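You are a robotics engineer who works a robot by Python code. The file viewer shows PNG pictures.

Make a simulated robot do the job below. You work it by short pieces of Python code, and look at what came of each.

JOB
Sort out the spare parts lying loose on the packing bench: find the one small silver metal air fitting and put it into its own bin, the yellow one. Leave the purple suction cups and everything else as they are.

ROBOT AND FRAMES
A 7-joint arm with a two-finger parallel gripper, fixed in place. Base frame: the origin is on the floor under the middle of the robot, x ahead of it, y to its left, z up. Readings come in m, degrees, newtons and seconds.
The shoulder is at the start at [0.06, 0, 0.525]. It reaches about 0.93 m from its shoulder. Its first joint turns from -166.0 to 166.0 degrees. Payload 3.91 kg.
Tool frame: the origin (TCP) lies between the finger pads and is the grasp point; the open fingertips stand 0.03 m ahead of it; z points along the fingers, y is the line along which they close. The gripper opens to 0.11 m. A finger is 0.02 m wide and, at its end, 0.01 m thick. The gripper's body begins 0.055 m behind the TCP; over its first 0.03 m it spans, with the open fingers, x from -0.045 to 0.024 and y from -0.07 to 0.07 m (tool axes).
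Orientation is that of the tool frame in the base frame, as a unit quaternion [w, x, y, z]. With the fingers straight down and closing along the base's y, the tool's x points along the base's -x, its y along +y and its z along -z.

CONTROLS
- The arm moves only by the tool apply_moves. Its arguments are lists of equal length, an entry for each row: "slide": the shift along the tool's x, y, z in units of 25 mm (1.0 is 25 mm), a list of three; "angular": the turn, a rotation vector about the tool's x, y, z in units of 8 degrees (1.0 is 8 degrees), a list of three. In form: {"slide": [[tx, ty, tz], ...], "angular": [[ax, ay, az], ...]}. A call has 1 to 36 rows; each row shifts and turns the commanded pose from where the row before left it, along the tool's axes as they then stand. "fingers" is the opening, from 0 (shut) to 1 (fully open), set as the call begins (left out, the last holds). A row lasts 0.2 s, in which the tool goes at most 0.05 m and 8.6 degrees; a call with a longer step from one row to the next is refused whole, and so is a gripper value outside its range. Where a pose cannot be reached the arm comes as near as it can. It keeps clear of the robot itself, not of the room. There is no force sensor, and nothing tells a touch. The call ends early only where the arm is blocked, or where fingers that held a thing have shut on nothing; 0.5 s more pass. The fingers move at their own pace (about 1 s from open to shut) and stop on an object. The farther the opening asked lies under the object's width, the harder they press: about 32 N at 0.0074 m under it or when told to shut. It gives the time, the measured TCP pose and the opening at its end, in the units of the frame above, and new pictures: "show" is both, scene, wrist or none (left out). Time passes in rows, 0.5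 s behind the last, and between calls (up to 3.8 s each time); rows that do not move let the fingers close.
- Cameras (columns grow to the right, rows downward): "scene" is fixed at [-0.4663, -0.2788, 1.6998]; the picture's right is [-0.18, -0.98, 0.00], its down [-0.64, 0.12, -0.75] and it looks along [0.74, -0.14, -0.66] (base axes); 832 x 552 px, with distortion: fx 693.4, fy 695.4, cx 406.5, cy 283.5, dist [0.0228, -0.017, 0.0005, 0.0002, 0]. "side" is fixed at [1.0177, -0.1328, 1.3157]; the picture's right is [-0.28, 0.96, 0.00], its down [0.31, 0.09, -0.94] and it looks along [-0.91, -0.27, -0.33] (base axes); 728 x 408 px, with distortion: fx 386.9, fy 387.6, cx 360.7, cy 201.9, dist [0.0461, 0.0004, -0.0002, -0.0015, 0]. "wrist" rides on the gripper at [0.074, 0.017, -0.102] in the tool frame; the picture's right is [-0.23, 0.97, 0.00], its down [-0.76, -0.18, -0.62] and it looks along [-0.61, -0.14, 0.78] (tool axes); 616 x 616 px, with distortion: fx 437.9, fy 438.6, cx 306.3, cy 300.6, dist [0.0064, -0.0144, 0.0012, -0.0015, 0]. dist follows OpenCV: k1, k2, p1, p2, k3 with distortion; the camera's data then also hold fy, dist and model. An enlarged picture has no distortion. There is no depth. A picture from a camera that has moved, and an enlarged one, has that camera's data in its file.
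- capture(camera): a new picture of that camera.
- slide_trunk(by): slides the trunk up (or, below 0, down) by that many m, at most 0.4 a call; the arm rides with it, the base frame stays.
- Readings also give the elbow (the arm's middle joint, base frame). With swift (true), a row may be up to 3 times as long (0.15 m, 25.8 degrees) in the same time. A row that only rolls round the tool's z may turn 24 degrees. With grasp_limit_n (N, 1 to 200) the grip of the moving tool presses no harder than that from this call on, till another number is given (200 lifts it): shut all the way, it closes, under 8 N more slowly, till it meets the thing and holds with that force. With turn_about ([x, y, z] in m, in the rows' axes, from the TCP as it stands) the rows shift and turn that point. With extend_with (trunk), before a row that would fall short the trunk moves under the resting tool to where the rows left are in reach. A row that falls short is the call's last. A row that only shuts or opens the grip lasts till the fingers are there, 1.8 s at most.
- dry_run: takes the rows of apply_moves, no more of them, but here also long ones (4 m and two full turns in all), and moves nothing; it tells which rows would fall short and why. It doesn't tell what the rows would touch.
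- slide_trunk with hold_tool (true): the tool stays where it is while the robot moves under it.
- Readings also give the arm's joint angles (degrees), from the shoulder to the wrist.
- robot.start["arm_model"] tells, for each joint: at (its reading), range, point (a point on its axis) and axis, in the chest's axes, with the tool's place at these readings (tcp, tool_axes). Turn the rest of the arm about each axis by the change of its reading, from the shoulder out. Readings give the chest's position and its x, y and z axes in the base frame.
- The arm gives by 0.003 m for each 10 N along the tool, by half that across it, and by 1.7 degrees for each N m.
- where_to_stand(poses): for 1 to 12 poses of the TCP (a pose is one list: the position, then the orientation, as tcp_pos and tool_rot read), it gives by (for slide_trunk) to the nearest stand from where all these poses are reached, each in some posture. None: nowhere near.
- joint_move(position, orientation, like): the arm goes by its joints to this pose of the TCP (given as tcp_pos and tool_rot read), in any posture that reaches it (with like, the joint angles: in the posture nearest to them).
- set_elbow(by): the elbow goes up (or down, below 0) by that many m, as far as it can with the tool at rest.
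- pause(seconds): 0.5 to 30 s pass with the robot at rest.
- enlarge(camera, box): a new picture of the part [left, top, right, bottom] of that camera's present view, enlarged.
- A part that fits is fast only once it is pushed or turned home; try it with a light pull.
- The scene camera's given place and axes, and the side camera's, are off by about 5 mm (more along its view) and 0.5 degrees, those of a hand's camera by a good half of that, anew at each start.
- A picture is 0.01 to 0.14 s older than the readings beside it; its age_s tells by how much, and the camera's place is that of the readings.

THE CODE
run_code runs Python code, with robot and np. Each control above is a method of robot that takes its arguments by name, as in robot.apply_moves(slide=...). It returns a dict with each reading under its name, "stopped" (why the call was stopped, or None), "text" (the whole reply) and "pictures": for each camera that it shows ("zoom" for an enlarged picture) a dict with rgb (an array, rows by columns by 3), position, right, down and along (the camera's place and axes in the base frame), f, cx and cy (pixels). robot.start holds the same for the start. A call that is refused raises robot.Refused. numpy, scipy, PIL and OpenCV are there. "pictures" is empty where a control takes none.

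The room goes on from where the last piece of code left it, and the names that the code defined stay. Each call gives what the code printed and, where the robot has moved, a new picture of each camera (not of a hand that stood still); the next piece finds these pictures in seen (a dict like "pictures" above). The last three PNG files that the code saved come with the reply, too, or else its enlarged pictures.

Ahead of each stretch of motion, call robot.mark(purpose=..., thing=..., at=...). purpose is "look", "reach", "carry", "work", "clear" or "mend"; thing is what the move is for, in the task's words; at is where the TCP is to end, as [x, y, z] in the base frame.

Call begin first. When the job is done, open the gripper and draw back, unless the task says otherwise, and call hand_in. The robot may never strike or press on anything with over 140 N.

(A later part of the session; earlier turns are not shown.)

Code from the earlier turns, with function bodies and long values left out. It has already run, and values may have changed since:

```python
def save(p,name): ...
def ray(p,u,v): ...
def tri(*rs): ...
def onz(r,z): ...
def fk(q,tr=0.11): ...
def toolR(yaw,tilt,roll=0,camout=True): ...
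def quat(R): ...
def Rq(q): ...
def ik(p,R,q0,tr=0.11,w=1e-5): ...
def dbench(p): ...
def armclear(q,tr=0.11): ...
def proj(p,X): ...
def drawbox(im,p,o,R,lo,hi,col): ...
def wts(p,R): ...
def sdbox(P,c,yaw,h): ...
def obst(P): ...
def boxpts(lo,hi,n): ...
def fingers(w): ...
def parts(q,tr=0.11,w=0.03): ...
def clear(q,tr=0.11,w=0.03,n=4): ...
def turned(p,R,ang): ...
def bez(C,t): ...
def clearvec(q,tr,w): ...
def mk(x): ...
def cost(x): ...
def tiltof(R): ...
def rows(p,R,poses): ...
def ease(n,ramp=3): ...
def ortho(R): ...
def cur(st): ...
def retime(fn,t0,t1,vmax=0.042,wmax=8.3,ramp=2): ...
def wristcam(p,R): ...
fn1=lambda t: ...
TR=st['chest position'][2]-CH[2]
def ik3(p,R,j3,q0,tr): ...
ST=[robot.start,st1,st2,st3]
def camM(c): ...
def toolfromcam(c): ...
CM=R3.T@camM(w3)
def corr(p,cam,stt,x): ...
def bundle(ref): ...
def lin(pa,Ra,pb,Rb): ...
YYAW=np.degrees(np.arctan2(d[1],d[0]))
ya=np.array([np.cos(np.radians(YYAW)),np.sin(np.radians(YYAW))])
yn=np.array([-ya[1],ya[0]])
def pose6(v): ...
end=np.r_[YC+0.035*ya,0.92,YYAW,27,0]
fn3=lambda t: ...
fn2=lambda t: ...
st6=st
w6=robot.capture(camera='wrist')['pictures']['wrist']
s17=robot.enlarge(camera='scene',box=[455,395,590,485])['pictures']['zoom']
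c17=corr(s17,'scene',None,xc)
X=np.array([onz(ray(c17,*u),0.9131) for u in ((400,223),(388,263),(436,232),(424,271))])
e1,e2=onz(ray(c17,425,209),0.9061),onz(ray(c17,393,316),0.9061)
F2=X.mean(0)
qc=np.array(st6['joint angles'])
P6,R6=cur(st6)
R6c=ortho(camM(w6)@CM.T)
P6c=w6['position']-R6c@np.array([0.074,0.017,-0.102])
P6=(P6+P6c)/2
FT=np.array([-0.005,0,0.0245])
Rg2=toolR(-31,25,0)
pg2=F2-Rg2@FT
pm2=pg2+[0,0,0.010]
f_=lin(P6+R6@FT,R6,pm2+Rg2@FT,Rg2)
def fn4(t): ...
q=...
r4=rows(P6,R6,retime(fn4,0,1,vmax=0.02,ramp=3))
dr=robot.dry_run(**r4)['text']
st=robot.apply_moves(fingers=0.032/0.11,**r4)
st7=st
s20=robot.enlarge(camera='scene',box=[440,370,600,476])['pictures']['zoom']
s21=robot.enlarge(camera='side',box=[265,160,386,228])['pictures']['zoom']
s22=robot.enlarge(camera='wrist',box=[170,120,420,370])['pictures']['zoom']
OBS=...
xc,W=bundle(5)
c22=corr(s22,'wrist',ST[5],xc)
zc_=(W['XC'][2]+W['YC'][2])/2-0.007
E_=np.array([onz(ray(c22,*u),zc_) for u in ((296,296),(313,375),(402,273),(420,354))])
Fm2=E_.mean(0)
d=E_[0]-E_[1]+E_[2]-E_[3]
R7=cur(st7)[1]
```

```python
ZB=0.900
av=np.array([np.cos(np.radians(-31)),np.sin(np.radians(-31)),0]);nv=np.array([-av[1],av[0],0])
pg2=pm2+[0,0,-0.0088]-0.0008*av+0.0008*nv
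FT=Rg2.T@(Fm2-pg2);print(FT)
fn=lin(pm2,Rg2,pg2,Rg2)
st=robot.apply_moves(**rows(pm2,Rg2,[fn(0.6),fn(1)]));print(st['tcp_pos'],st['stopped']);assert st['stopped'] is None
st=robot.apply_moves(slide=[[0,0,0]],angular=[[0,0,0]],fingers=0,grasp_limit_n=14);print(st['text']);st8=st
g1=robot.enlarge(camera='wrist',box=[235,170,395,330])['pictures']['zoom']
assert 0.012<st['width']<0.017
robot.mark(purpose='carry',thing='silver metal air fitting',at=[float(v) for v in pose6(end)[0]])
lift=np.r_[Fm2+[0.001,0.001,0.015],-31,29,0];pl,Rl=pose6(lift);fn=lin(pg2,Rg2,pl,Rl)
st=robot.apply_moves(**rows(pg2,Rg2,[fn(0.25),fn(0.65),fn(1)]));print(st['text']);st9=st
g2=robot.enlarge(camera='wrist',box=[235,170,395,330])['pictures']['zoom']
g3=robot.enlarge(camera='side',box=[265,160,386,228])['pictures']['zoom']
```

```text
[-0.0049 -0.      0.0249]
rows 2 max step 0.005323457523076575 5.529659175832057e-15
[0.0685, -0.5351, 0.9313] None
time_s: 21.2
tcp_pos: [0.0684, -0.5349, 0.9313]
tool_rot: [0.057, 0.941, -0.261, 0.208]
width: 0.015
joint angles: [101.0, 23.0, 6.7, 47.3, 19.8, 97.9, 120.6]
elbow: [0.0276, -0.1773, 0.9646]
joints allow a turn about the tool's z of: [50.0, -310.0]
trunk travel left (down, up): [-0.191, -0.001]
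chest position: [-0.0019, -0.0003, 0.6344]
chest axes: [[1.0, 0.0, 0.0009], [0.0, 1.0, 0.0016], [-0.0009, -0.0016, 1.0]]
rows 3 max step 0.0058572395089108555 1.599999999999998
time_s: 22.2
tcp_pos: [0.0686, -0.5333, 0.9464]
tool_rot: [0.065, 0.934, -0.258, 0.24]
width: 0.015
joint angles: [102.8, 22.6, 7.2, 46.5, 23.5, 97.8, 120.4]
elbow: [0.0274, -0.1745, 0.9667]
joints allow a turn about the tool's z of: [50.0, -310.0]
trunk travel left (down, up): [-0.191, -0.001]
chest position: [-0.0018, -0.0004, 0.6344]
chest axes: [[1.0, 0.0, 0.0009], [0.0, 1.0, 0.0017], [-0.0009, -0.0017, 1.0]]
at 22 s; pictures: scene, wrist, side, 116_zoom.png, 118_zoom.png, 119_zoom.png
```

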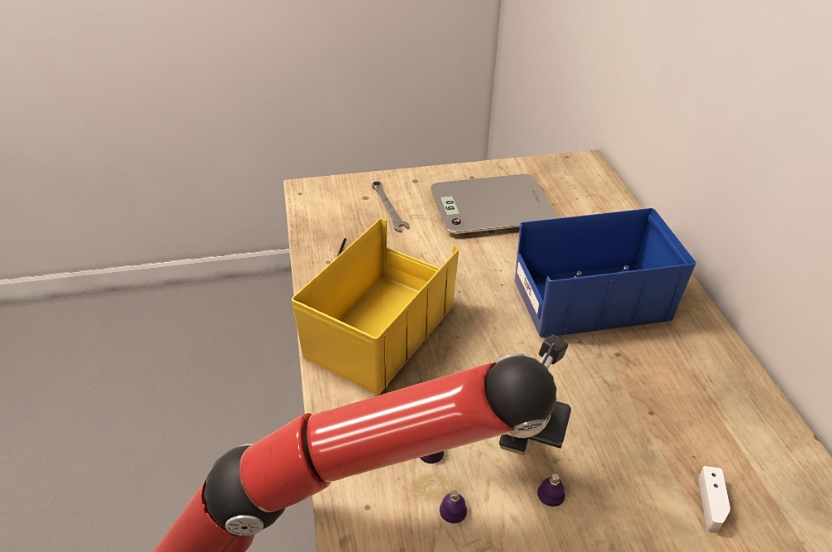

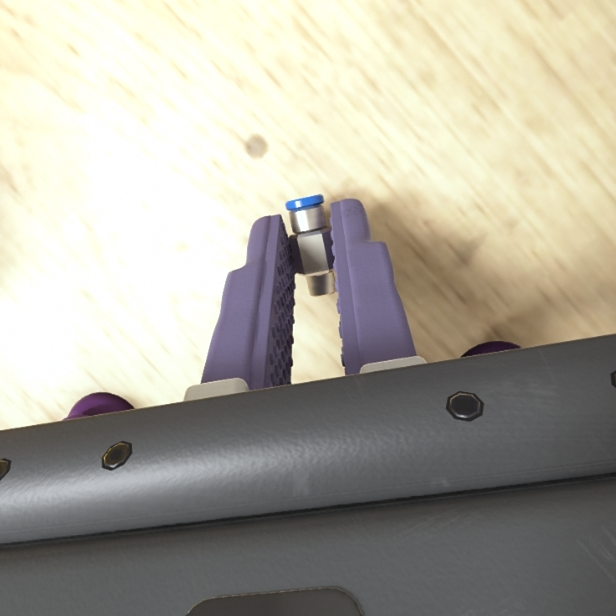

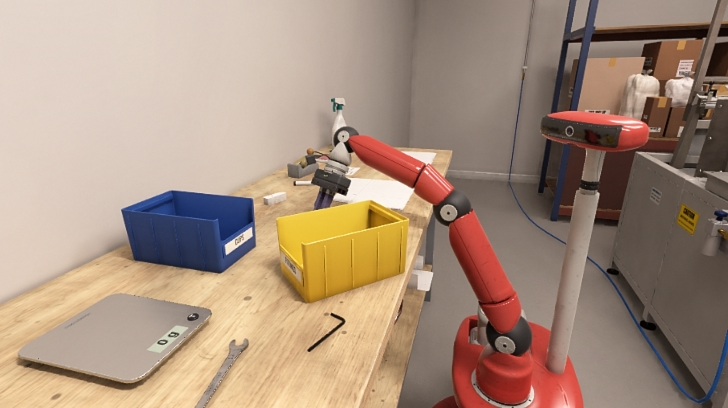

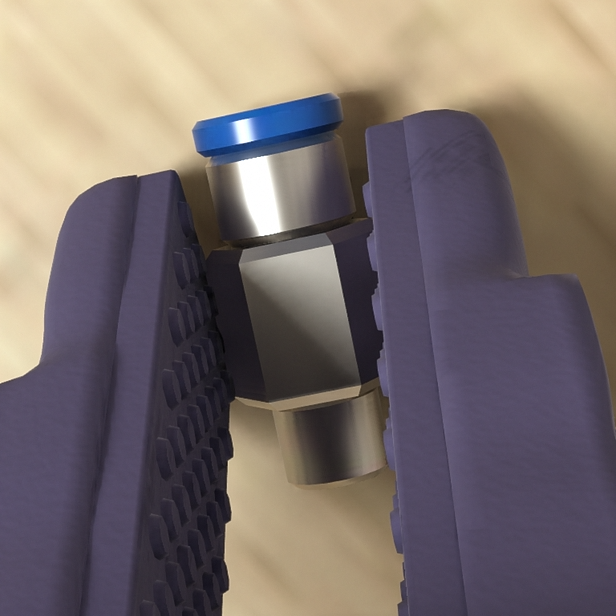

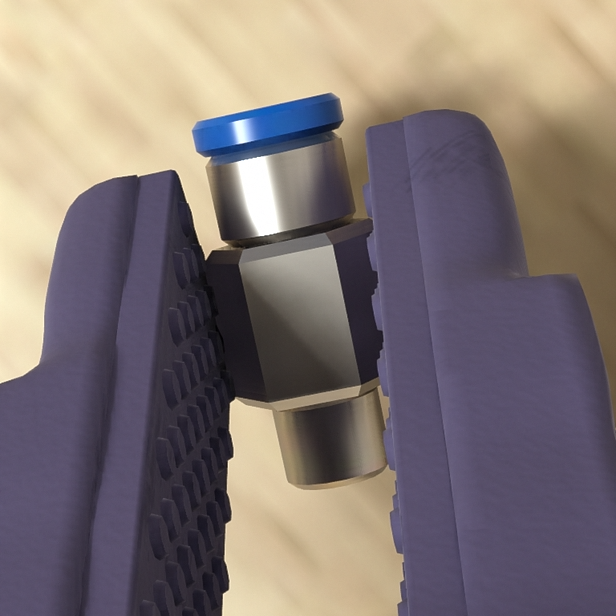

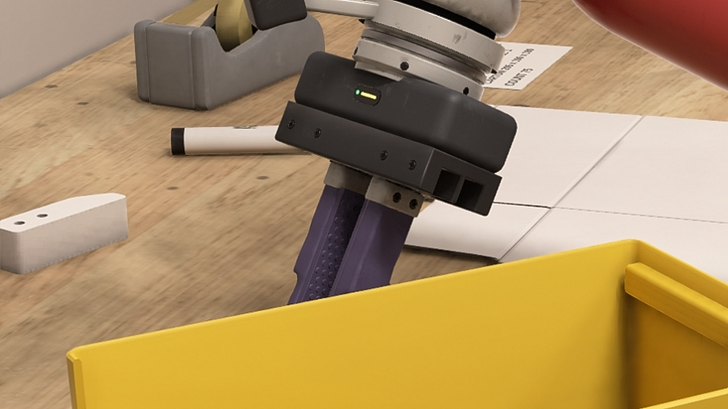

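```python
YC=np.mean([W[k][:2] for k in 'ABCD'],axis=0)
top=np.r_[YC+0.028*ya,1.0,YYAW,40,0];end=np.r_[YC+0.03*ya,0.912,YYAW,25,0]
C2=[lift,np.r_[lift[:3]+[0.010,0.010,0.08],-33,48,0],np.array([0.15,-0.49,1.12,-39,59,0]),np.array([0.33,-0.39,1.14,YYAW,57,0]),top]
fn2=lambda t:pose6(bez(C2,t))
q=np.array(st9['joint angles']);worst=[]
for t in np.linspace(0,1,21):
    p,R=fn2(t);q=ik3(p,R,7+20*t,q,TR);worst.append(clear(q,TR,w=0.015,n=1)[0]+(int(q[3]),int(q[5])))
print(worst)
r3=rows(pl,Rl,retime(fn2,0,1,vmax=0.026,wmax=5,ramp=3));dr=robot.dry_run(**r3)['text'];print(dr)
assert min(worst[1:])[0]>0.02 and dr.startswith('every')
robot.mark(purpose='carry',thing='silver metal air fitting',at=[float(v) for v in pose6(end)[0]])
st=robot.apply_moves(**r3);print(st['text']);st10=st;pt,Rt=pose6(top);print(pt)
w10=robot.capture(camera='wrist')['pictures']['wrist']
s23=robot.enlarge(camera='scene',box=[250,185,540,380])['pictures']['zoom']
s24=robot.enlarge(camera='side',box=[250,150,450,270])['pictures']['zoom']
g4=robot.enlarge(camera='wrist',box=[235,170,395,330])['pictures']['zoom']
```

```text
[(0.015, 'fing', 'bench', 45, 97), (0.0314, 'fing', 'bench', 45, 97), (0.0486, 'fing', 'bench', 45, 96), (0.0637, 'upper', 'bench', 44, 95), (0.0713, 'upper', 'bench', 44, 94), (0.0798, 'upper', 'bench', 45, 93), (0.089, 'upper', 'bench', 45, 91), (0.0988, 'upper', 'bench', 46, 90), (0.0974, 'body', 'yback', 47, 88), (0.0903, 'fing', 'yside', 47, 87), (0.0771, 'fing', 'yside', 48, 85), (0.0665, 'fing', 'yside', 49, 83), (0.0595, 'fing', 'yside', 50, 81), (0.057, 'fing', 'yside', 51, 80), (0.0559, 'fing', 'yside', 52, 79), (0.051, 'fing', 'yside', 54, 77), (0.0456, 'fing', 'yside', 55, 77), (0.0435, 'fing', 'yside', 57, 76), (0.0452, 'fing', 'yside', 59, 75), (0.0465, 'body', 'yside', 62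, 75), (0.0274, 'body', 'yside', 65, 74)]
rows 20 max step 0.02535563777994376 4.2721220125887385
every row is in reach
time_s: 27.3
tcp_pos: [0.3309, -0.3893, 1.0218]
tool_rot: [0.122, 0.878, -0.334, 0.319]
width: 0.015
joint angles: [78.5, 1.2, 19.0, 65.6, 11.3, 74.9, 163.0]
elbow: [0.0793, -0.0383, 1.0089]
joints allow a turn about the tool's z of: [0.0, -330.0]
trunk travel left (down, up): [-0.191, -0.001]
chest position: [0.0006, 0.0004, 0.6355]
chest axes: [[1.0, 0.0, -0.0004], [0.0, 1.0, 0.0003], [0.0004, -0.0003, 1.0]]
[ 0.3321 -0.3924  1.0222]
at 27 s; pictures: scene, wrist, side, 124_zoom.png, 125_zoom.png, 126_zoom.png
```

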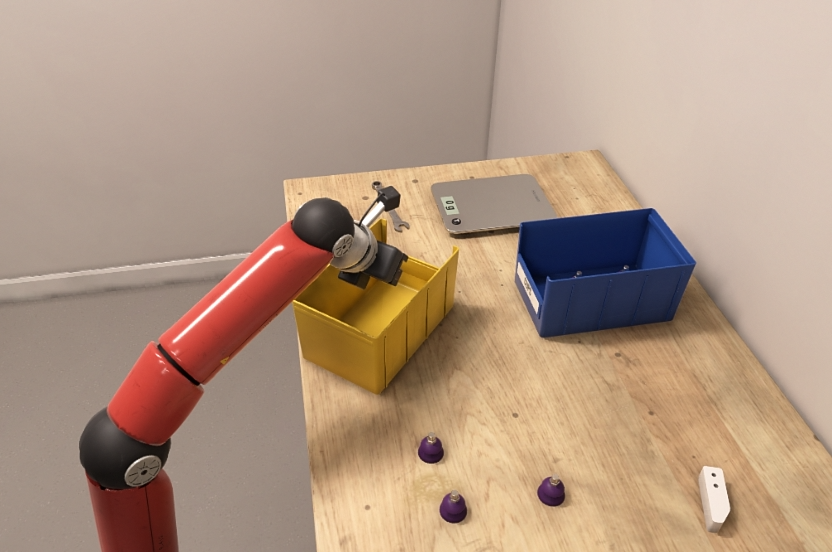

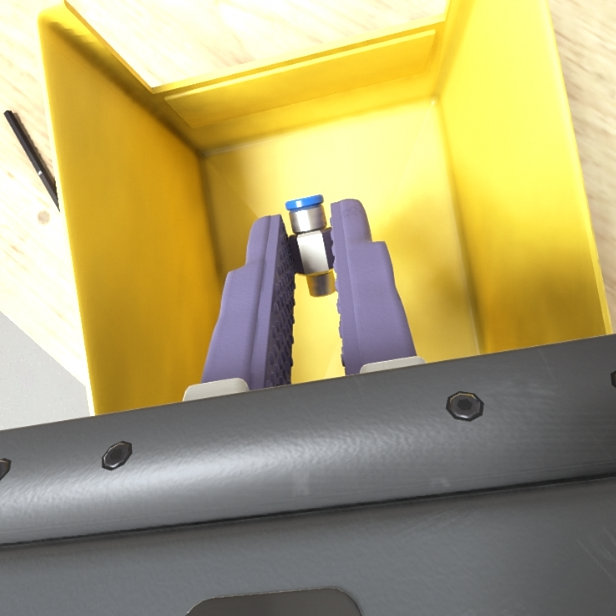

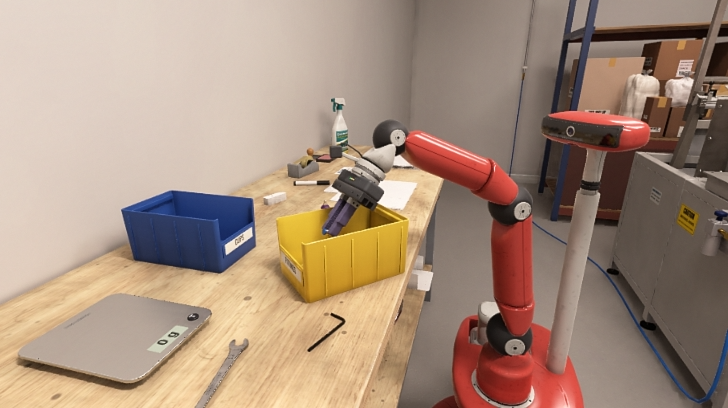

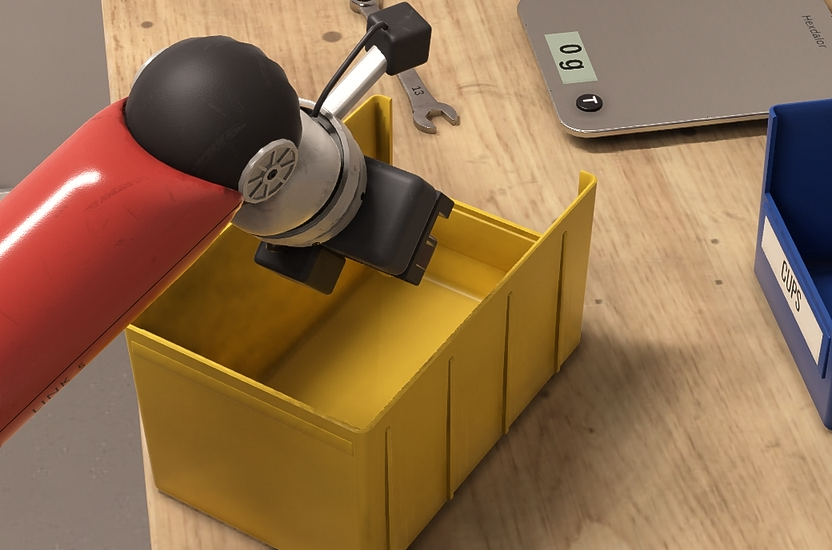

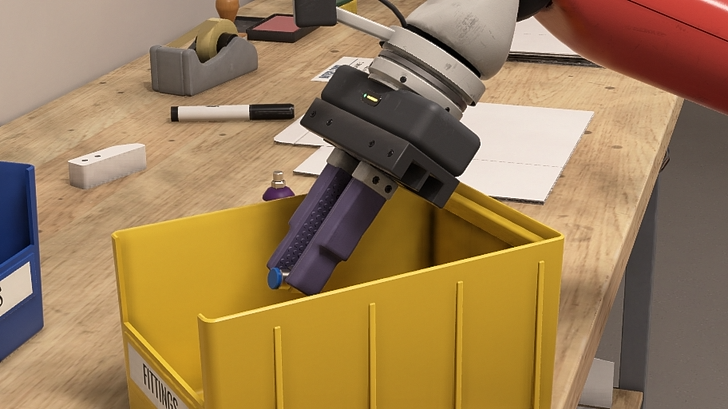

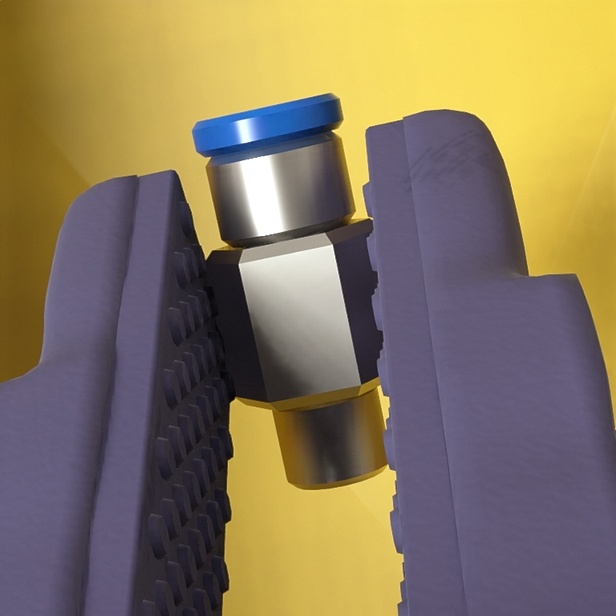

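```python
P10,R10=cur(st10);P10c=w10['position']-ortho(camM(w10)@CM.T)@np.array([0.074,0.017,-0.102]);print(pt,P10,P10c)
s10_=dict(tcp_pos=list(pt),tool_rot=st10['tool_rot'],width=0.015)
c10=corr(w10,'wrist',s10_,xc);c23=corr(s23,'scene',None,xc);c24=corr(s24,'side',None,xc)
for u in ((40,35),(59,205),(92,412),(549,5),(580,170),(611,330)):
    X=onz(ray(c10,*u),1.024)[:2]-YC;print(u,round(X@ya,4),round(X@yn,4))
print('floor corner',tri(ray(c10,203,154),ray(c23,385,261)))
xs,y1,y2,zs=xc[18:22]
print(proj(c24,np.array([[xs,y,zs] for y in (y2,y1,-y1,-y2)])@R10.T+pt),'seen (314,115),(330,123),(372,144),(390,154)', c24['f'])
q=np.array(st10['joint angles']);fn3=lambda t:pose6(top+(end-top)*t)
for t in np.linspace(0,1,6):
    q=ik3(*fn3(t),19,q,TR);print(q.round(0),clear(q,TR,w=0.035,n=4))
print(robot.dry_run(**rows(pt,Rt,retime(fn3,0,1,vmax=0.016,ramp=3)))['text'])
s25=robot.enlarge(camera='wrist',box=[150,40,480,200])['pictures']['zoom']
s26=robot.enlarge(camera='scene',box=[335,240,475,333])['pictures']['zoom']
```

```text
[ 0.3321 -0.3924  1.0222] [ 0.3309 -0.3893  1.0218] [ 0.3305 -0.3901  1.0234]
(40, 35) 0.1084 0.0714
(59, 205) 0.0543 0.0737
(92, 412) -0.0103 0.0731
(549, 5) 0.0775 -0.0749
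(580, 170) 0.0329 -0.0746
(611, 330) -0.0093 -0.0745
floor corner (array([ 0.4463, -0.4073,  0.904 ]), [0.000532693095815051, 0.0005326930958150704])
[[310.2047 116.0296]
 [326.2409 124.2249]
 [368.1717 145.6535]
 [386.734  155.1398]] seen (314,115),(330,123),(372,144),(390,154) 1322.0
[ 78.   2.  19.  65.  11.  75. 163.] [(0.0274, 'body', 'yside'), (0.0385, 'fing', 'yside'), (0.0439, 'body', 'yback'), (0.0575, 'wrist', 'yback')]
[ 78.   2.  19.  66.  10.  76. 164.] [(0.0173, 'body', 'yside'), (0.0385, 'fing', 'yside'), (0.0388, 'body', 'yback'), (0.0492, 'wrist', 'yback')]
[ 77.   3.  19.  68.   8.  77. 165.] [(0.015, 'body', 'yside'), (0.0349, 'body', 'yback'), (0.0385, 'fing', 'yside'), (0.0425, 'wrist', 'yback')]
[ 76.   4.  19.  69.   7.  78. 165.] [(0.015, 'body', 'yside'), (0.0343, 'body', 'yback'), (0.0382, 'wrist', 'yback'), (0.0385, 'fing', 'yside')]
[ 75.   5.  19.  70.   5.  79. 166.] [(0.015, 'body', 'yside'), (0.0227, 'fing', 'bench'), (0.0368, 'wrist', 'yback'), (0.0385, 'body', 'yback')]
[ 74.   6.  19.  71.   4.  79. 166.] [(0.0052, 'fing', 'bench'), (0.015, 'body', 'yside'), (0.0319, 'fore', 'yback'), (0.0336, 'wrist', 'yside')]
rows 9 max step 0.014328733909968576 2.508129408872715
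every row is in reach
at 27 s; pictures: scene, wrist, side, 129_zoom.png, 130_zoom.png
```

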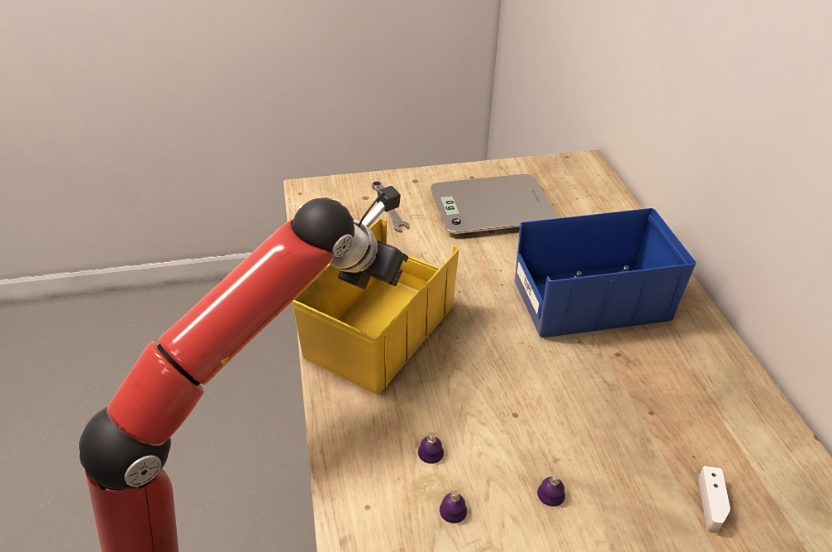

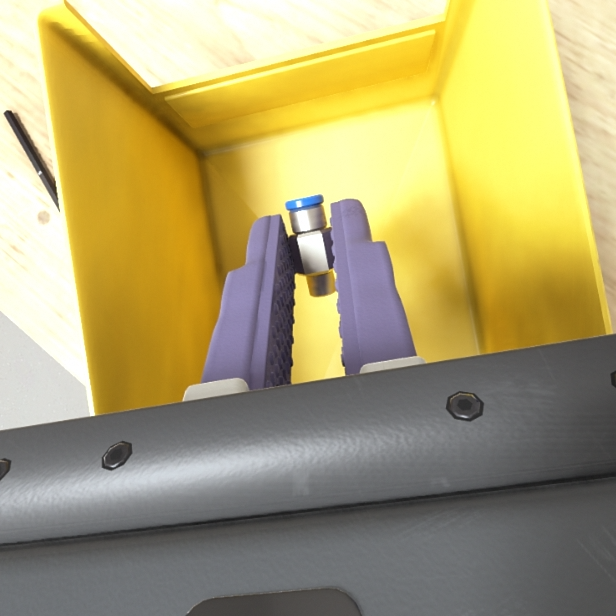

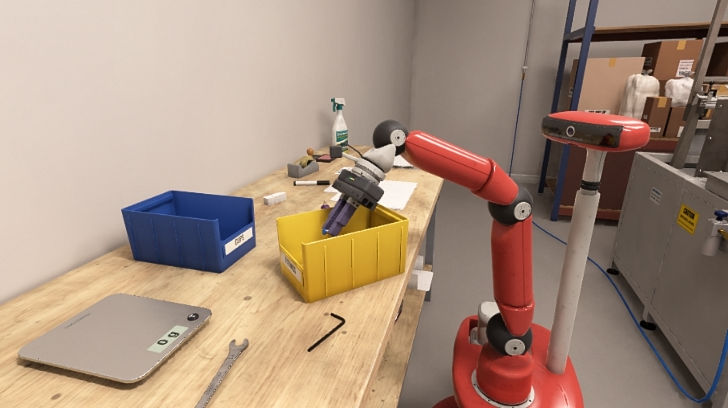

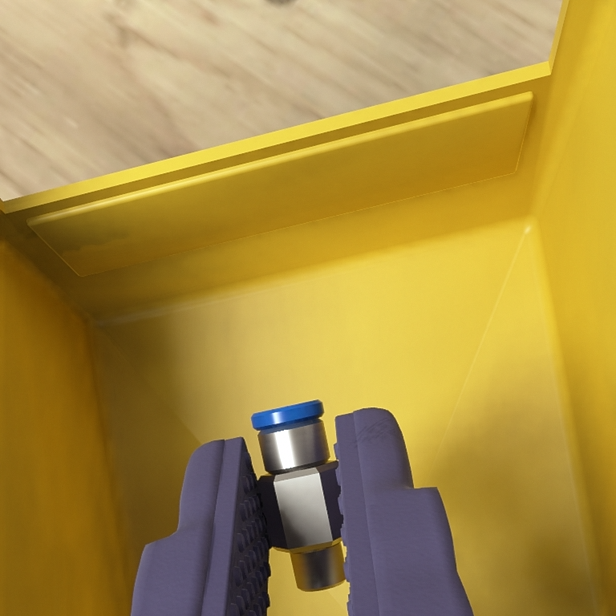

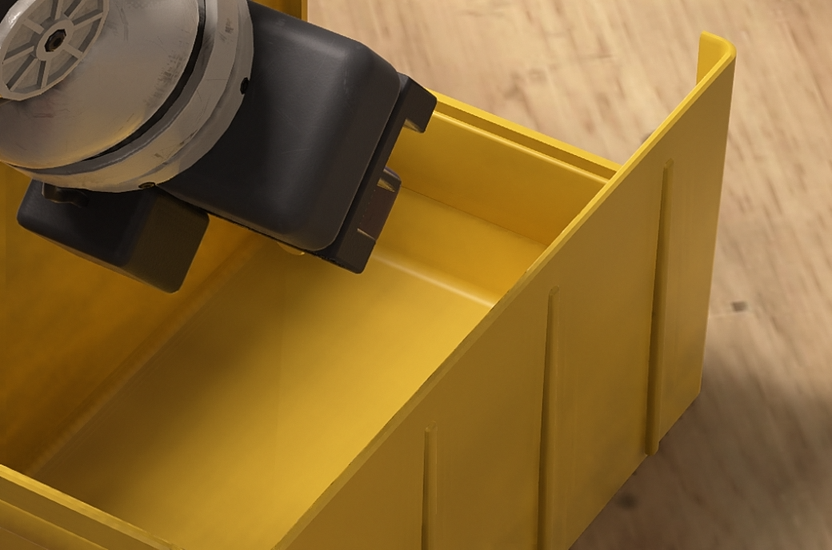

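```python
end=np.r_[YC+0.03*ya-0.0007*yn,0.9112,YYAW,25,0];fn3=lambda t:pose6(top+(end-top)*t)
pe,Re=pose6(end)
robot.mark(purpose='carry',thing='silver metal air fitting',at=[float(v) for v in pe])
st=robot.apply_moves(**rows(pt,Rt,retime(fn3,0,1,vmax=0.016,ramp=3)));print(st['text'],pe);st11=st
g5=robot.enlarge(camera='wrist',box=[190,140,420,370])['pictures']['zoom']
```

```text
rows 9 max step 0.014461939878462775 2.508053266558883
time_s: 29.4
tcp_pos: [0.3369, -0.3973, 0.9354]
tool_rot: [0.078, 0.912, -0.348, 0.202]
width: 0.015
joint angles: [74.7, 5.4, 19.0, 71.5, 4.3, 79.0, 165.7]
elbow: [0.0932, -0.0653, 1.0063]
joints allow a turn about the tool's z of: [0.0, -340.0]
trunk travel left (down, up): [-0.191, -0.001]
chest position: [0.0007, 0.0002, 0.6355]
chest axes: [[1.0, 0.0, -0.0006], [0.0, 1.0, 0.0006], [0.0006, -0.0006, 1.0]] [ 0.3377 -0.3984  0.9358]
at 29 s; pictures: scene, wrist, side, 133_zoom.png
```

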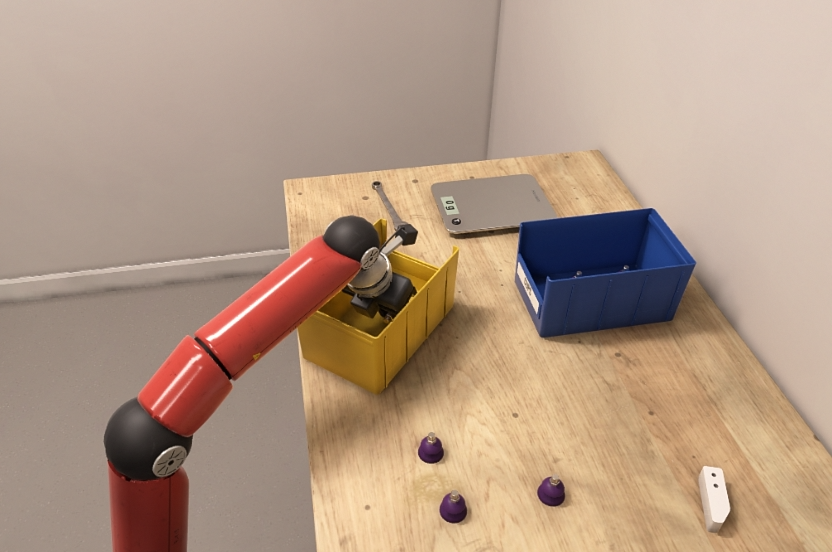

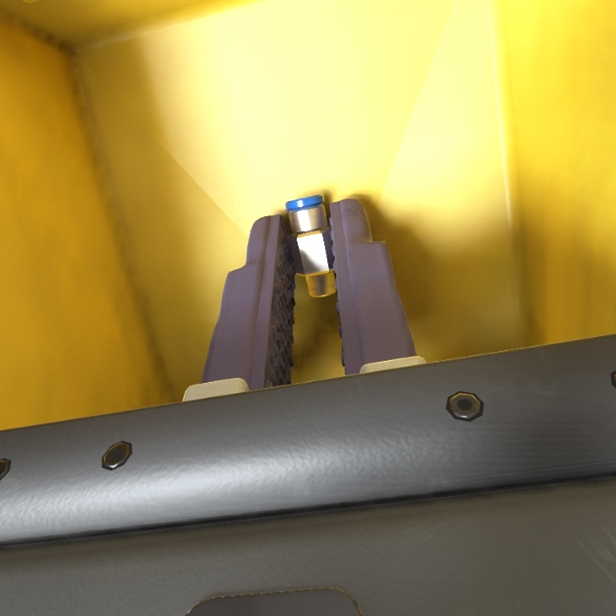

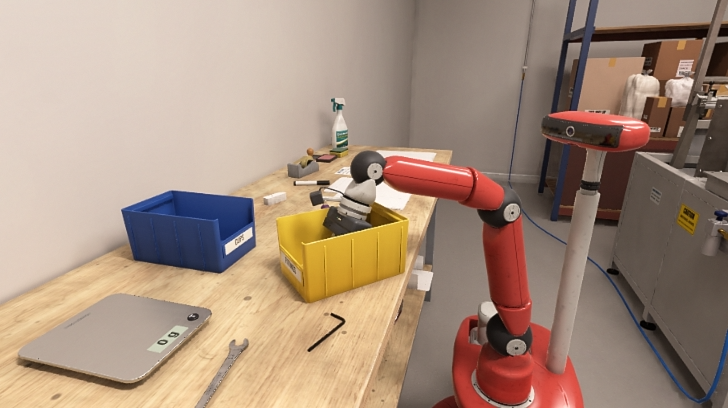

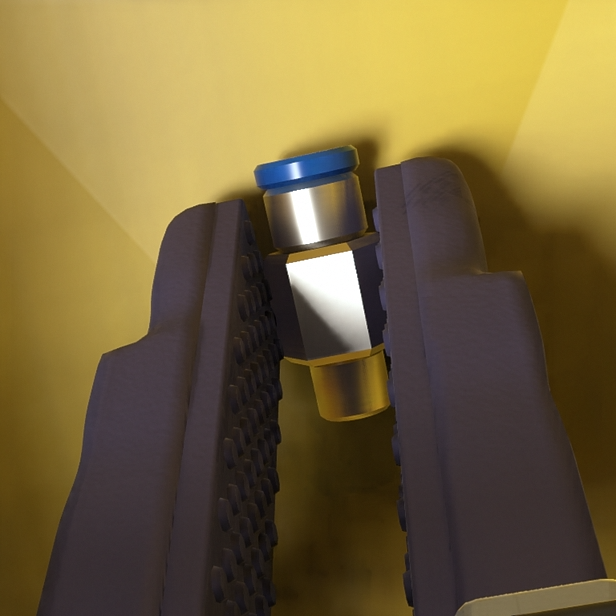

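```python
up=np.r_[YC+0.02*ya-0.0007*yn,1.06,YYAW,52,0];away=np.r_[YC-0.015*ya,1.15,YYAW,64,0]
fa=lambda t:pose6(end+(up-end)*t);fb=lambda t:pose6(up+(away-up)*t)
q=np.array(st11['joint angles']);worst=[]
for f,w in ((fa,0.045),(fb,0.11)):
    for t in np.linspace(0,1,7):
        q=ik3(*f(t),19,q,TR);worst.append(clear(q,TR,w=w,n=1)[0]+(int(q[3]),))
print(worst)
A_=retime(fa,0,1,vmax=0.028,ramp=2);B_=retime(fb,0,1,vmax=0.028,ramp=1)
dr=robot.dry_run(**rows(pe,Re,A_+B_))['text'];print(dr)
assert dr.startswith('every') and min(worst[1:])[0]>0.012
robot.mark(purpose='clear',thing='silver metal air fitting',at=[float(v) for v in pose6(away)[0]])
st=robot.apply_moves(slide=[[0,0,0]],angular=[[0,0,0]],fingers=0.045/0.11);print(st['width'],st['stopped']);assert st['width']>0.035
st=robot.apply_moves(**rows(pe,Re,A_));print(st['tcp_pos'],st['stopped']);assert st['stopped'] is None
st=robot.apply_moves(fingers=1,**rows(*pose6(up),B_));print(st['text'])
e1=robot.enlarge(camera='scene',box=[250,205,540,400])['pictures']['zoom']
e2=robot.enlarge(camera='scene',box=[300,350,832,552])['pictures']['zoom']
e3=robot.enlarge(camera='wrist',box=[220,170,450,400])['pictures']['zoom']
```

```text
[(0.0044, 'fing', 'bench', 70), (0.0143, 'body', 'yside', 69), (0.0143, 'body', 'yside', 69), (0.0176, 'body', 'yside', 67), (0.0328, 'fing', 'yside', 66), (0.0369, 'fing', 'yside', 65), (0.0463, 'fing', 'yside', 64), (0.0274, 'fing', 'yside', 64), (0.0422, 'fing', 'yside', 63), (0.0572, 'fing', 'yside', 62), (0.0722, 'fing', 'yside', 60), (0.0872, 'fing', 'yside', 59), (0.1023, 'fing', 'yside', 58), (0.1173, 'fing', 'yside', 56)]
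rows 13 max step 0.024135070925265466 4.541359960618213
every row is in reach
0.0449 None
rows 8 max step 0.024135070925265466 4.541359960618213
[0.3207, -0.383, 1.0805] None
rows 5 max step 0.023598443809274453 3.008170122050917
time_s: 34.4
tcp_pos: [0.2952, -0.3576, 1.1661]
tool_rot: [0.19, 0.794, -0.304, 0.491]
width: 0.1094
joint angles: [77.5, -4.6, 8.6, 55.8, 25.9, 69.6, 158.2]
elbow: [0.0685, -0.0057, 1.0147]
joints allow a turn about the tool's z of: [10.0, -330.0]
trunk travel left (down, up): [-0.191, -0.001]
chest position: [0.0004, 0.0006, 0.6355]
chest axes: [[1.0, 0.0, -0.0001], [0.0, 1.0, 0.0], [0.0001, 0.0, 1.0]]
at 34 s; pictures: scene, wrist, side, 139_zoom.png, 140_zoom.png, 141_zoom.png
```

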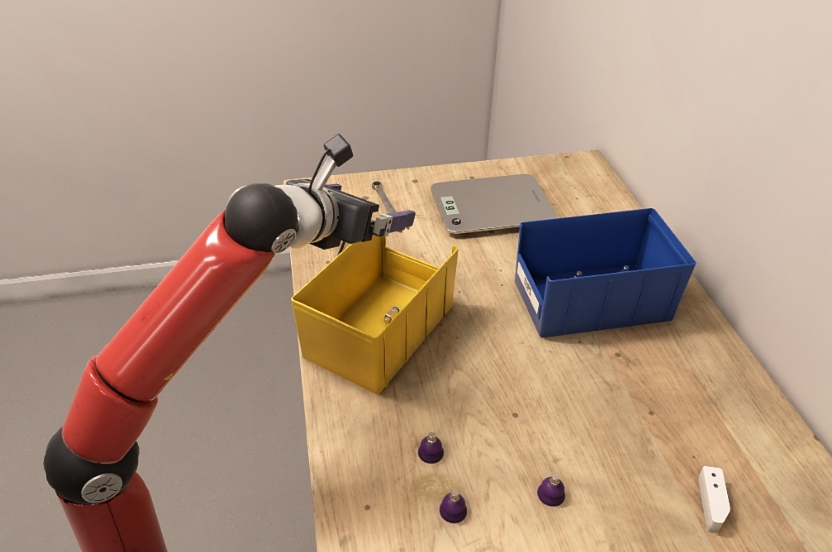

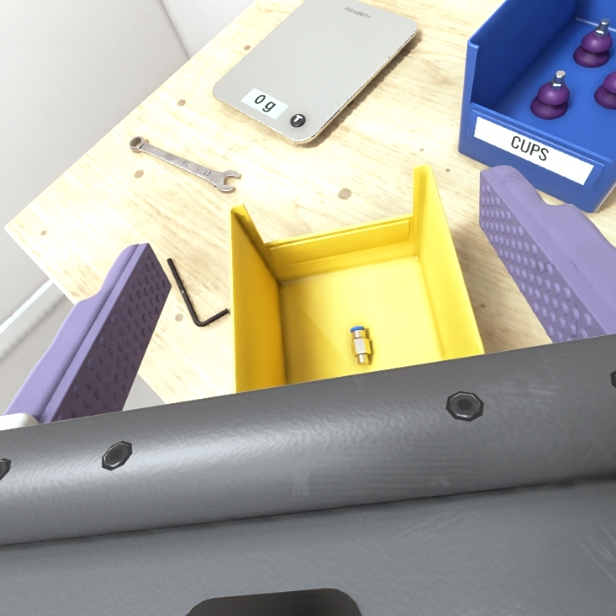

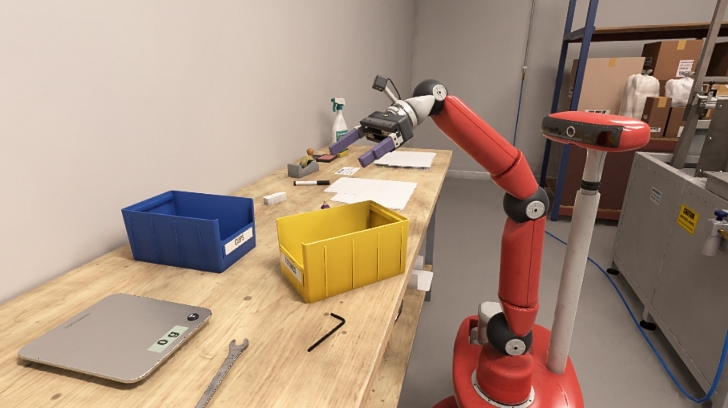

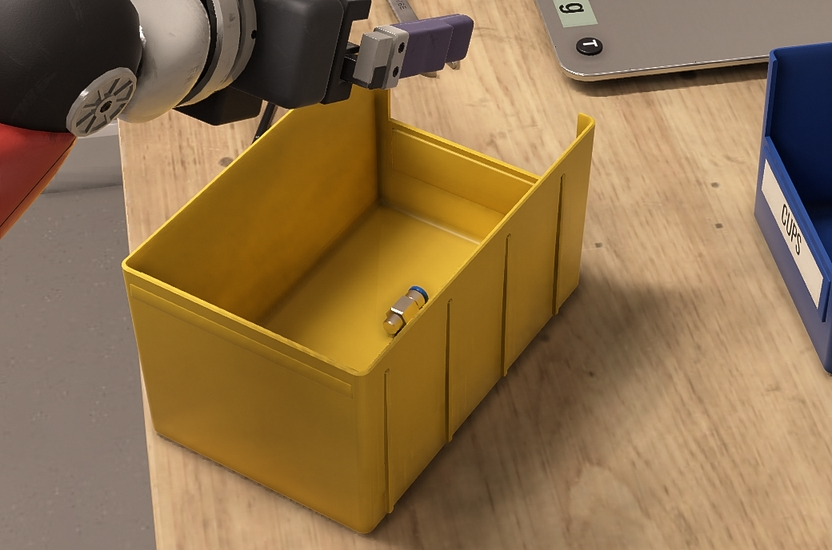

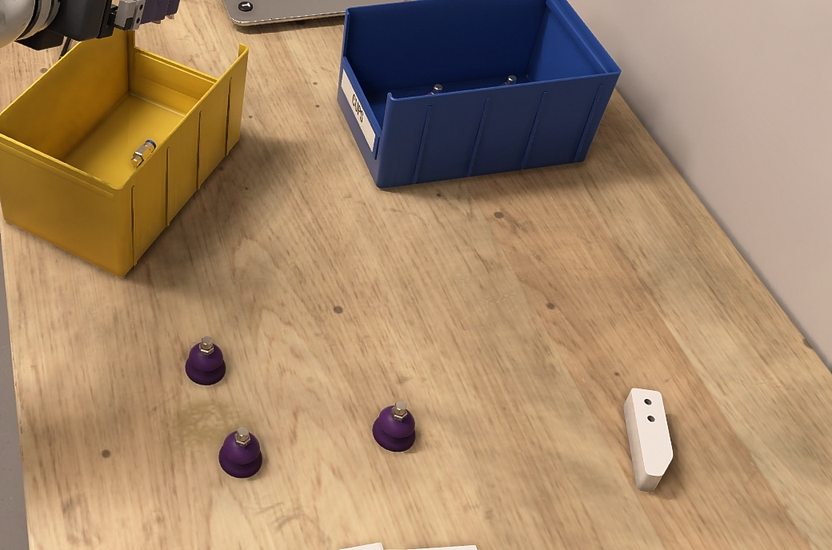

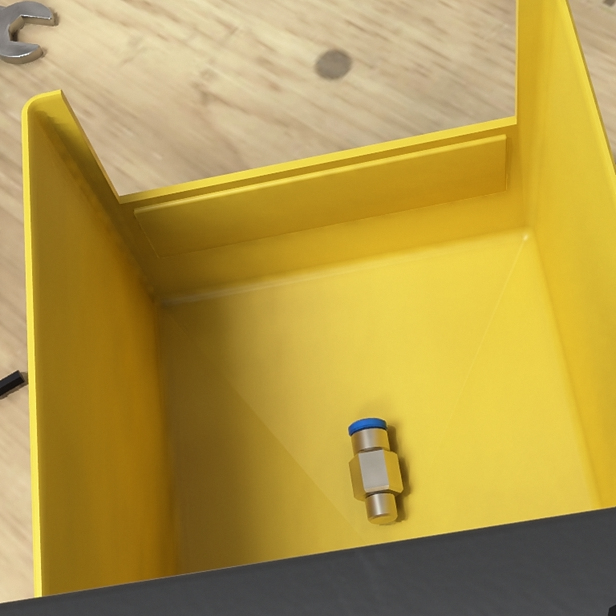

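Request:
hand_in()

```text
Handed in.
```

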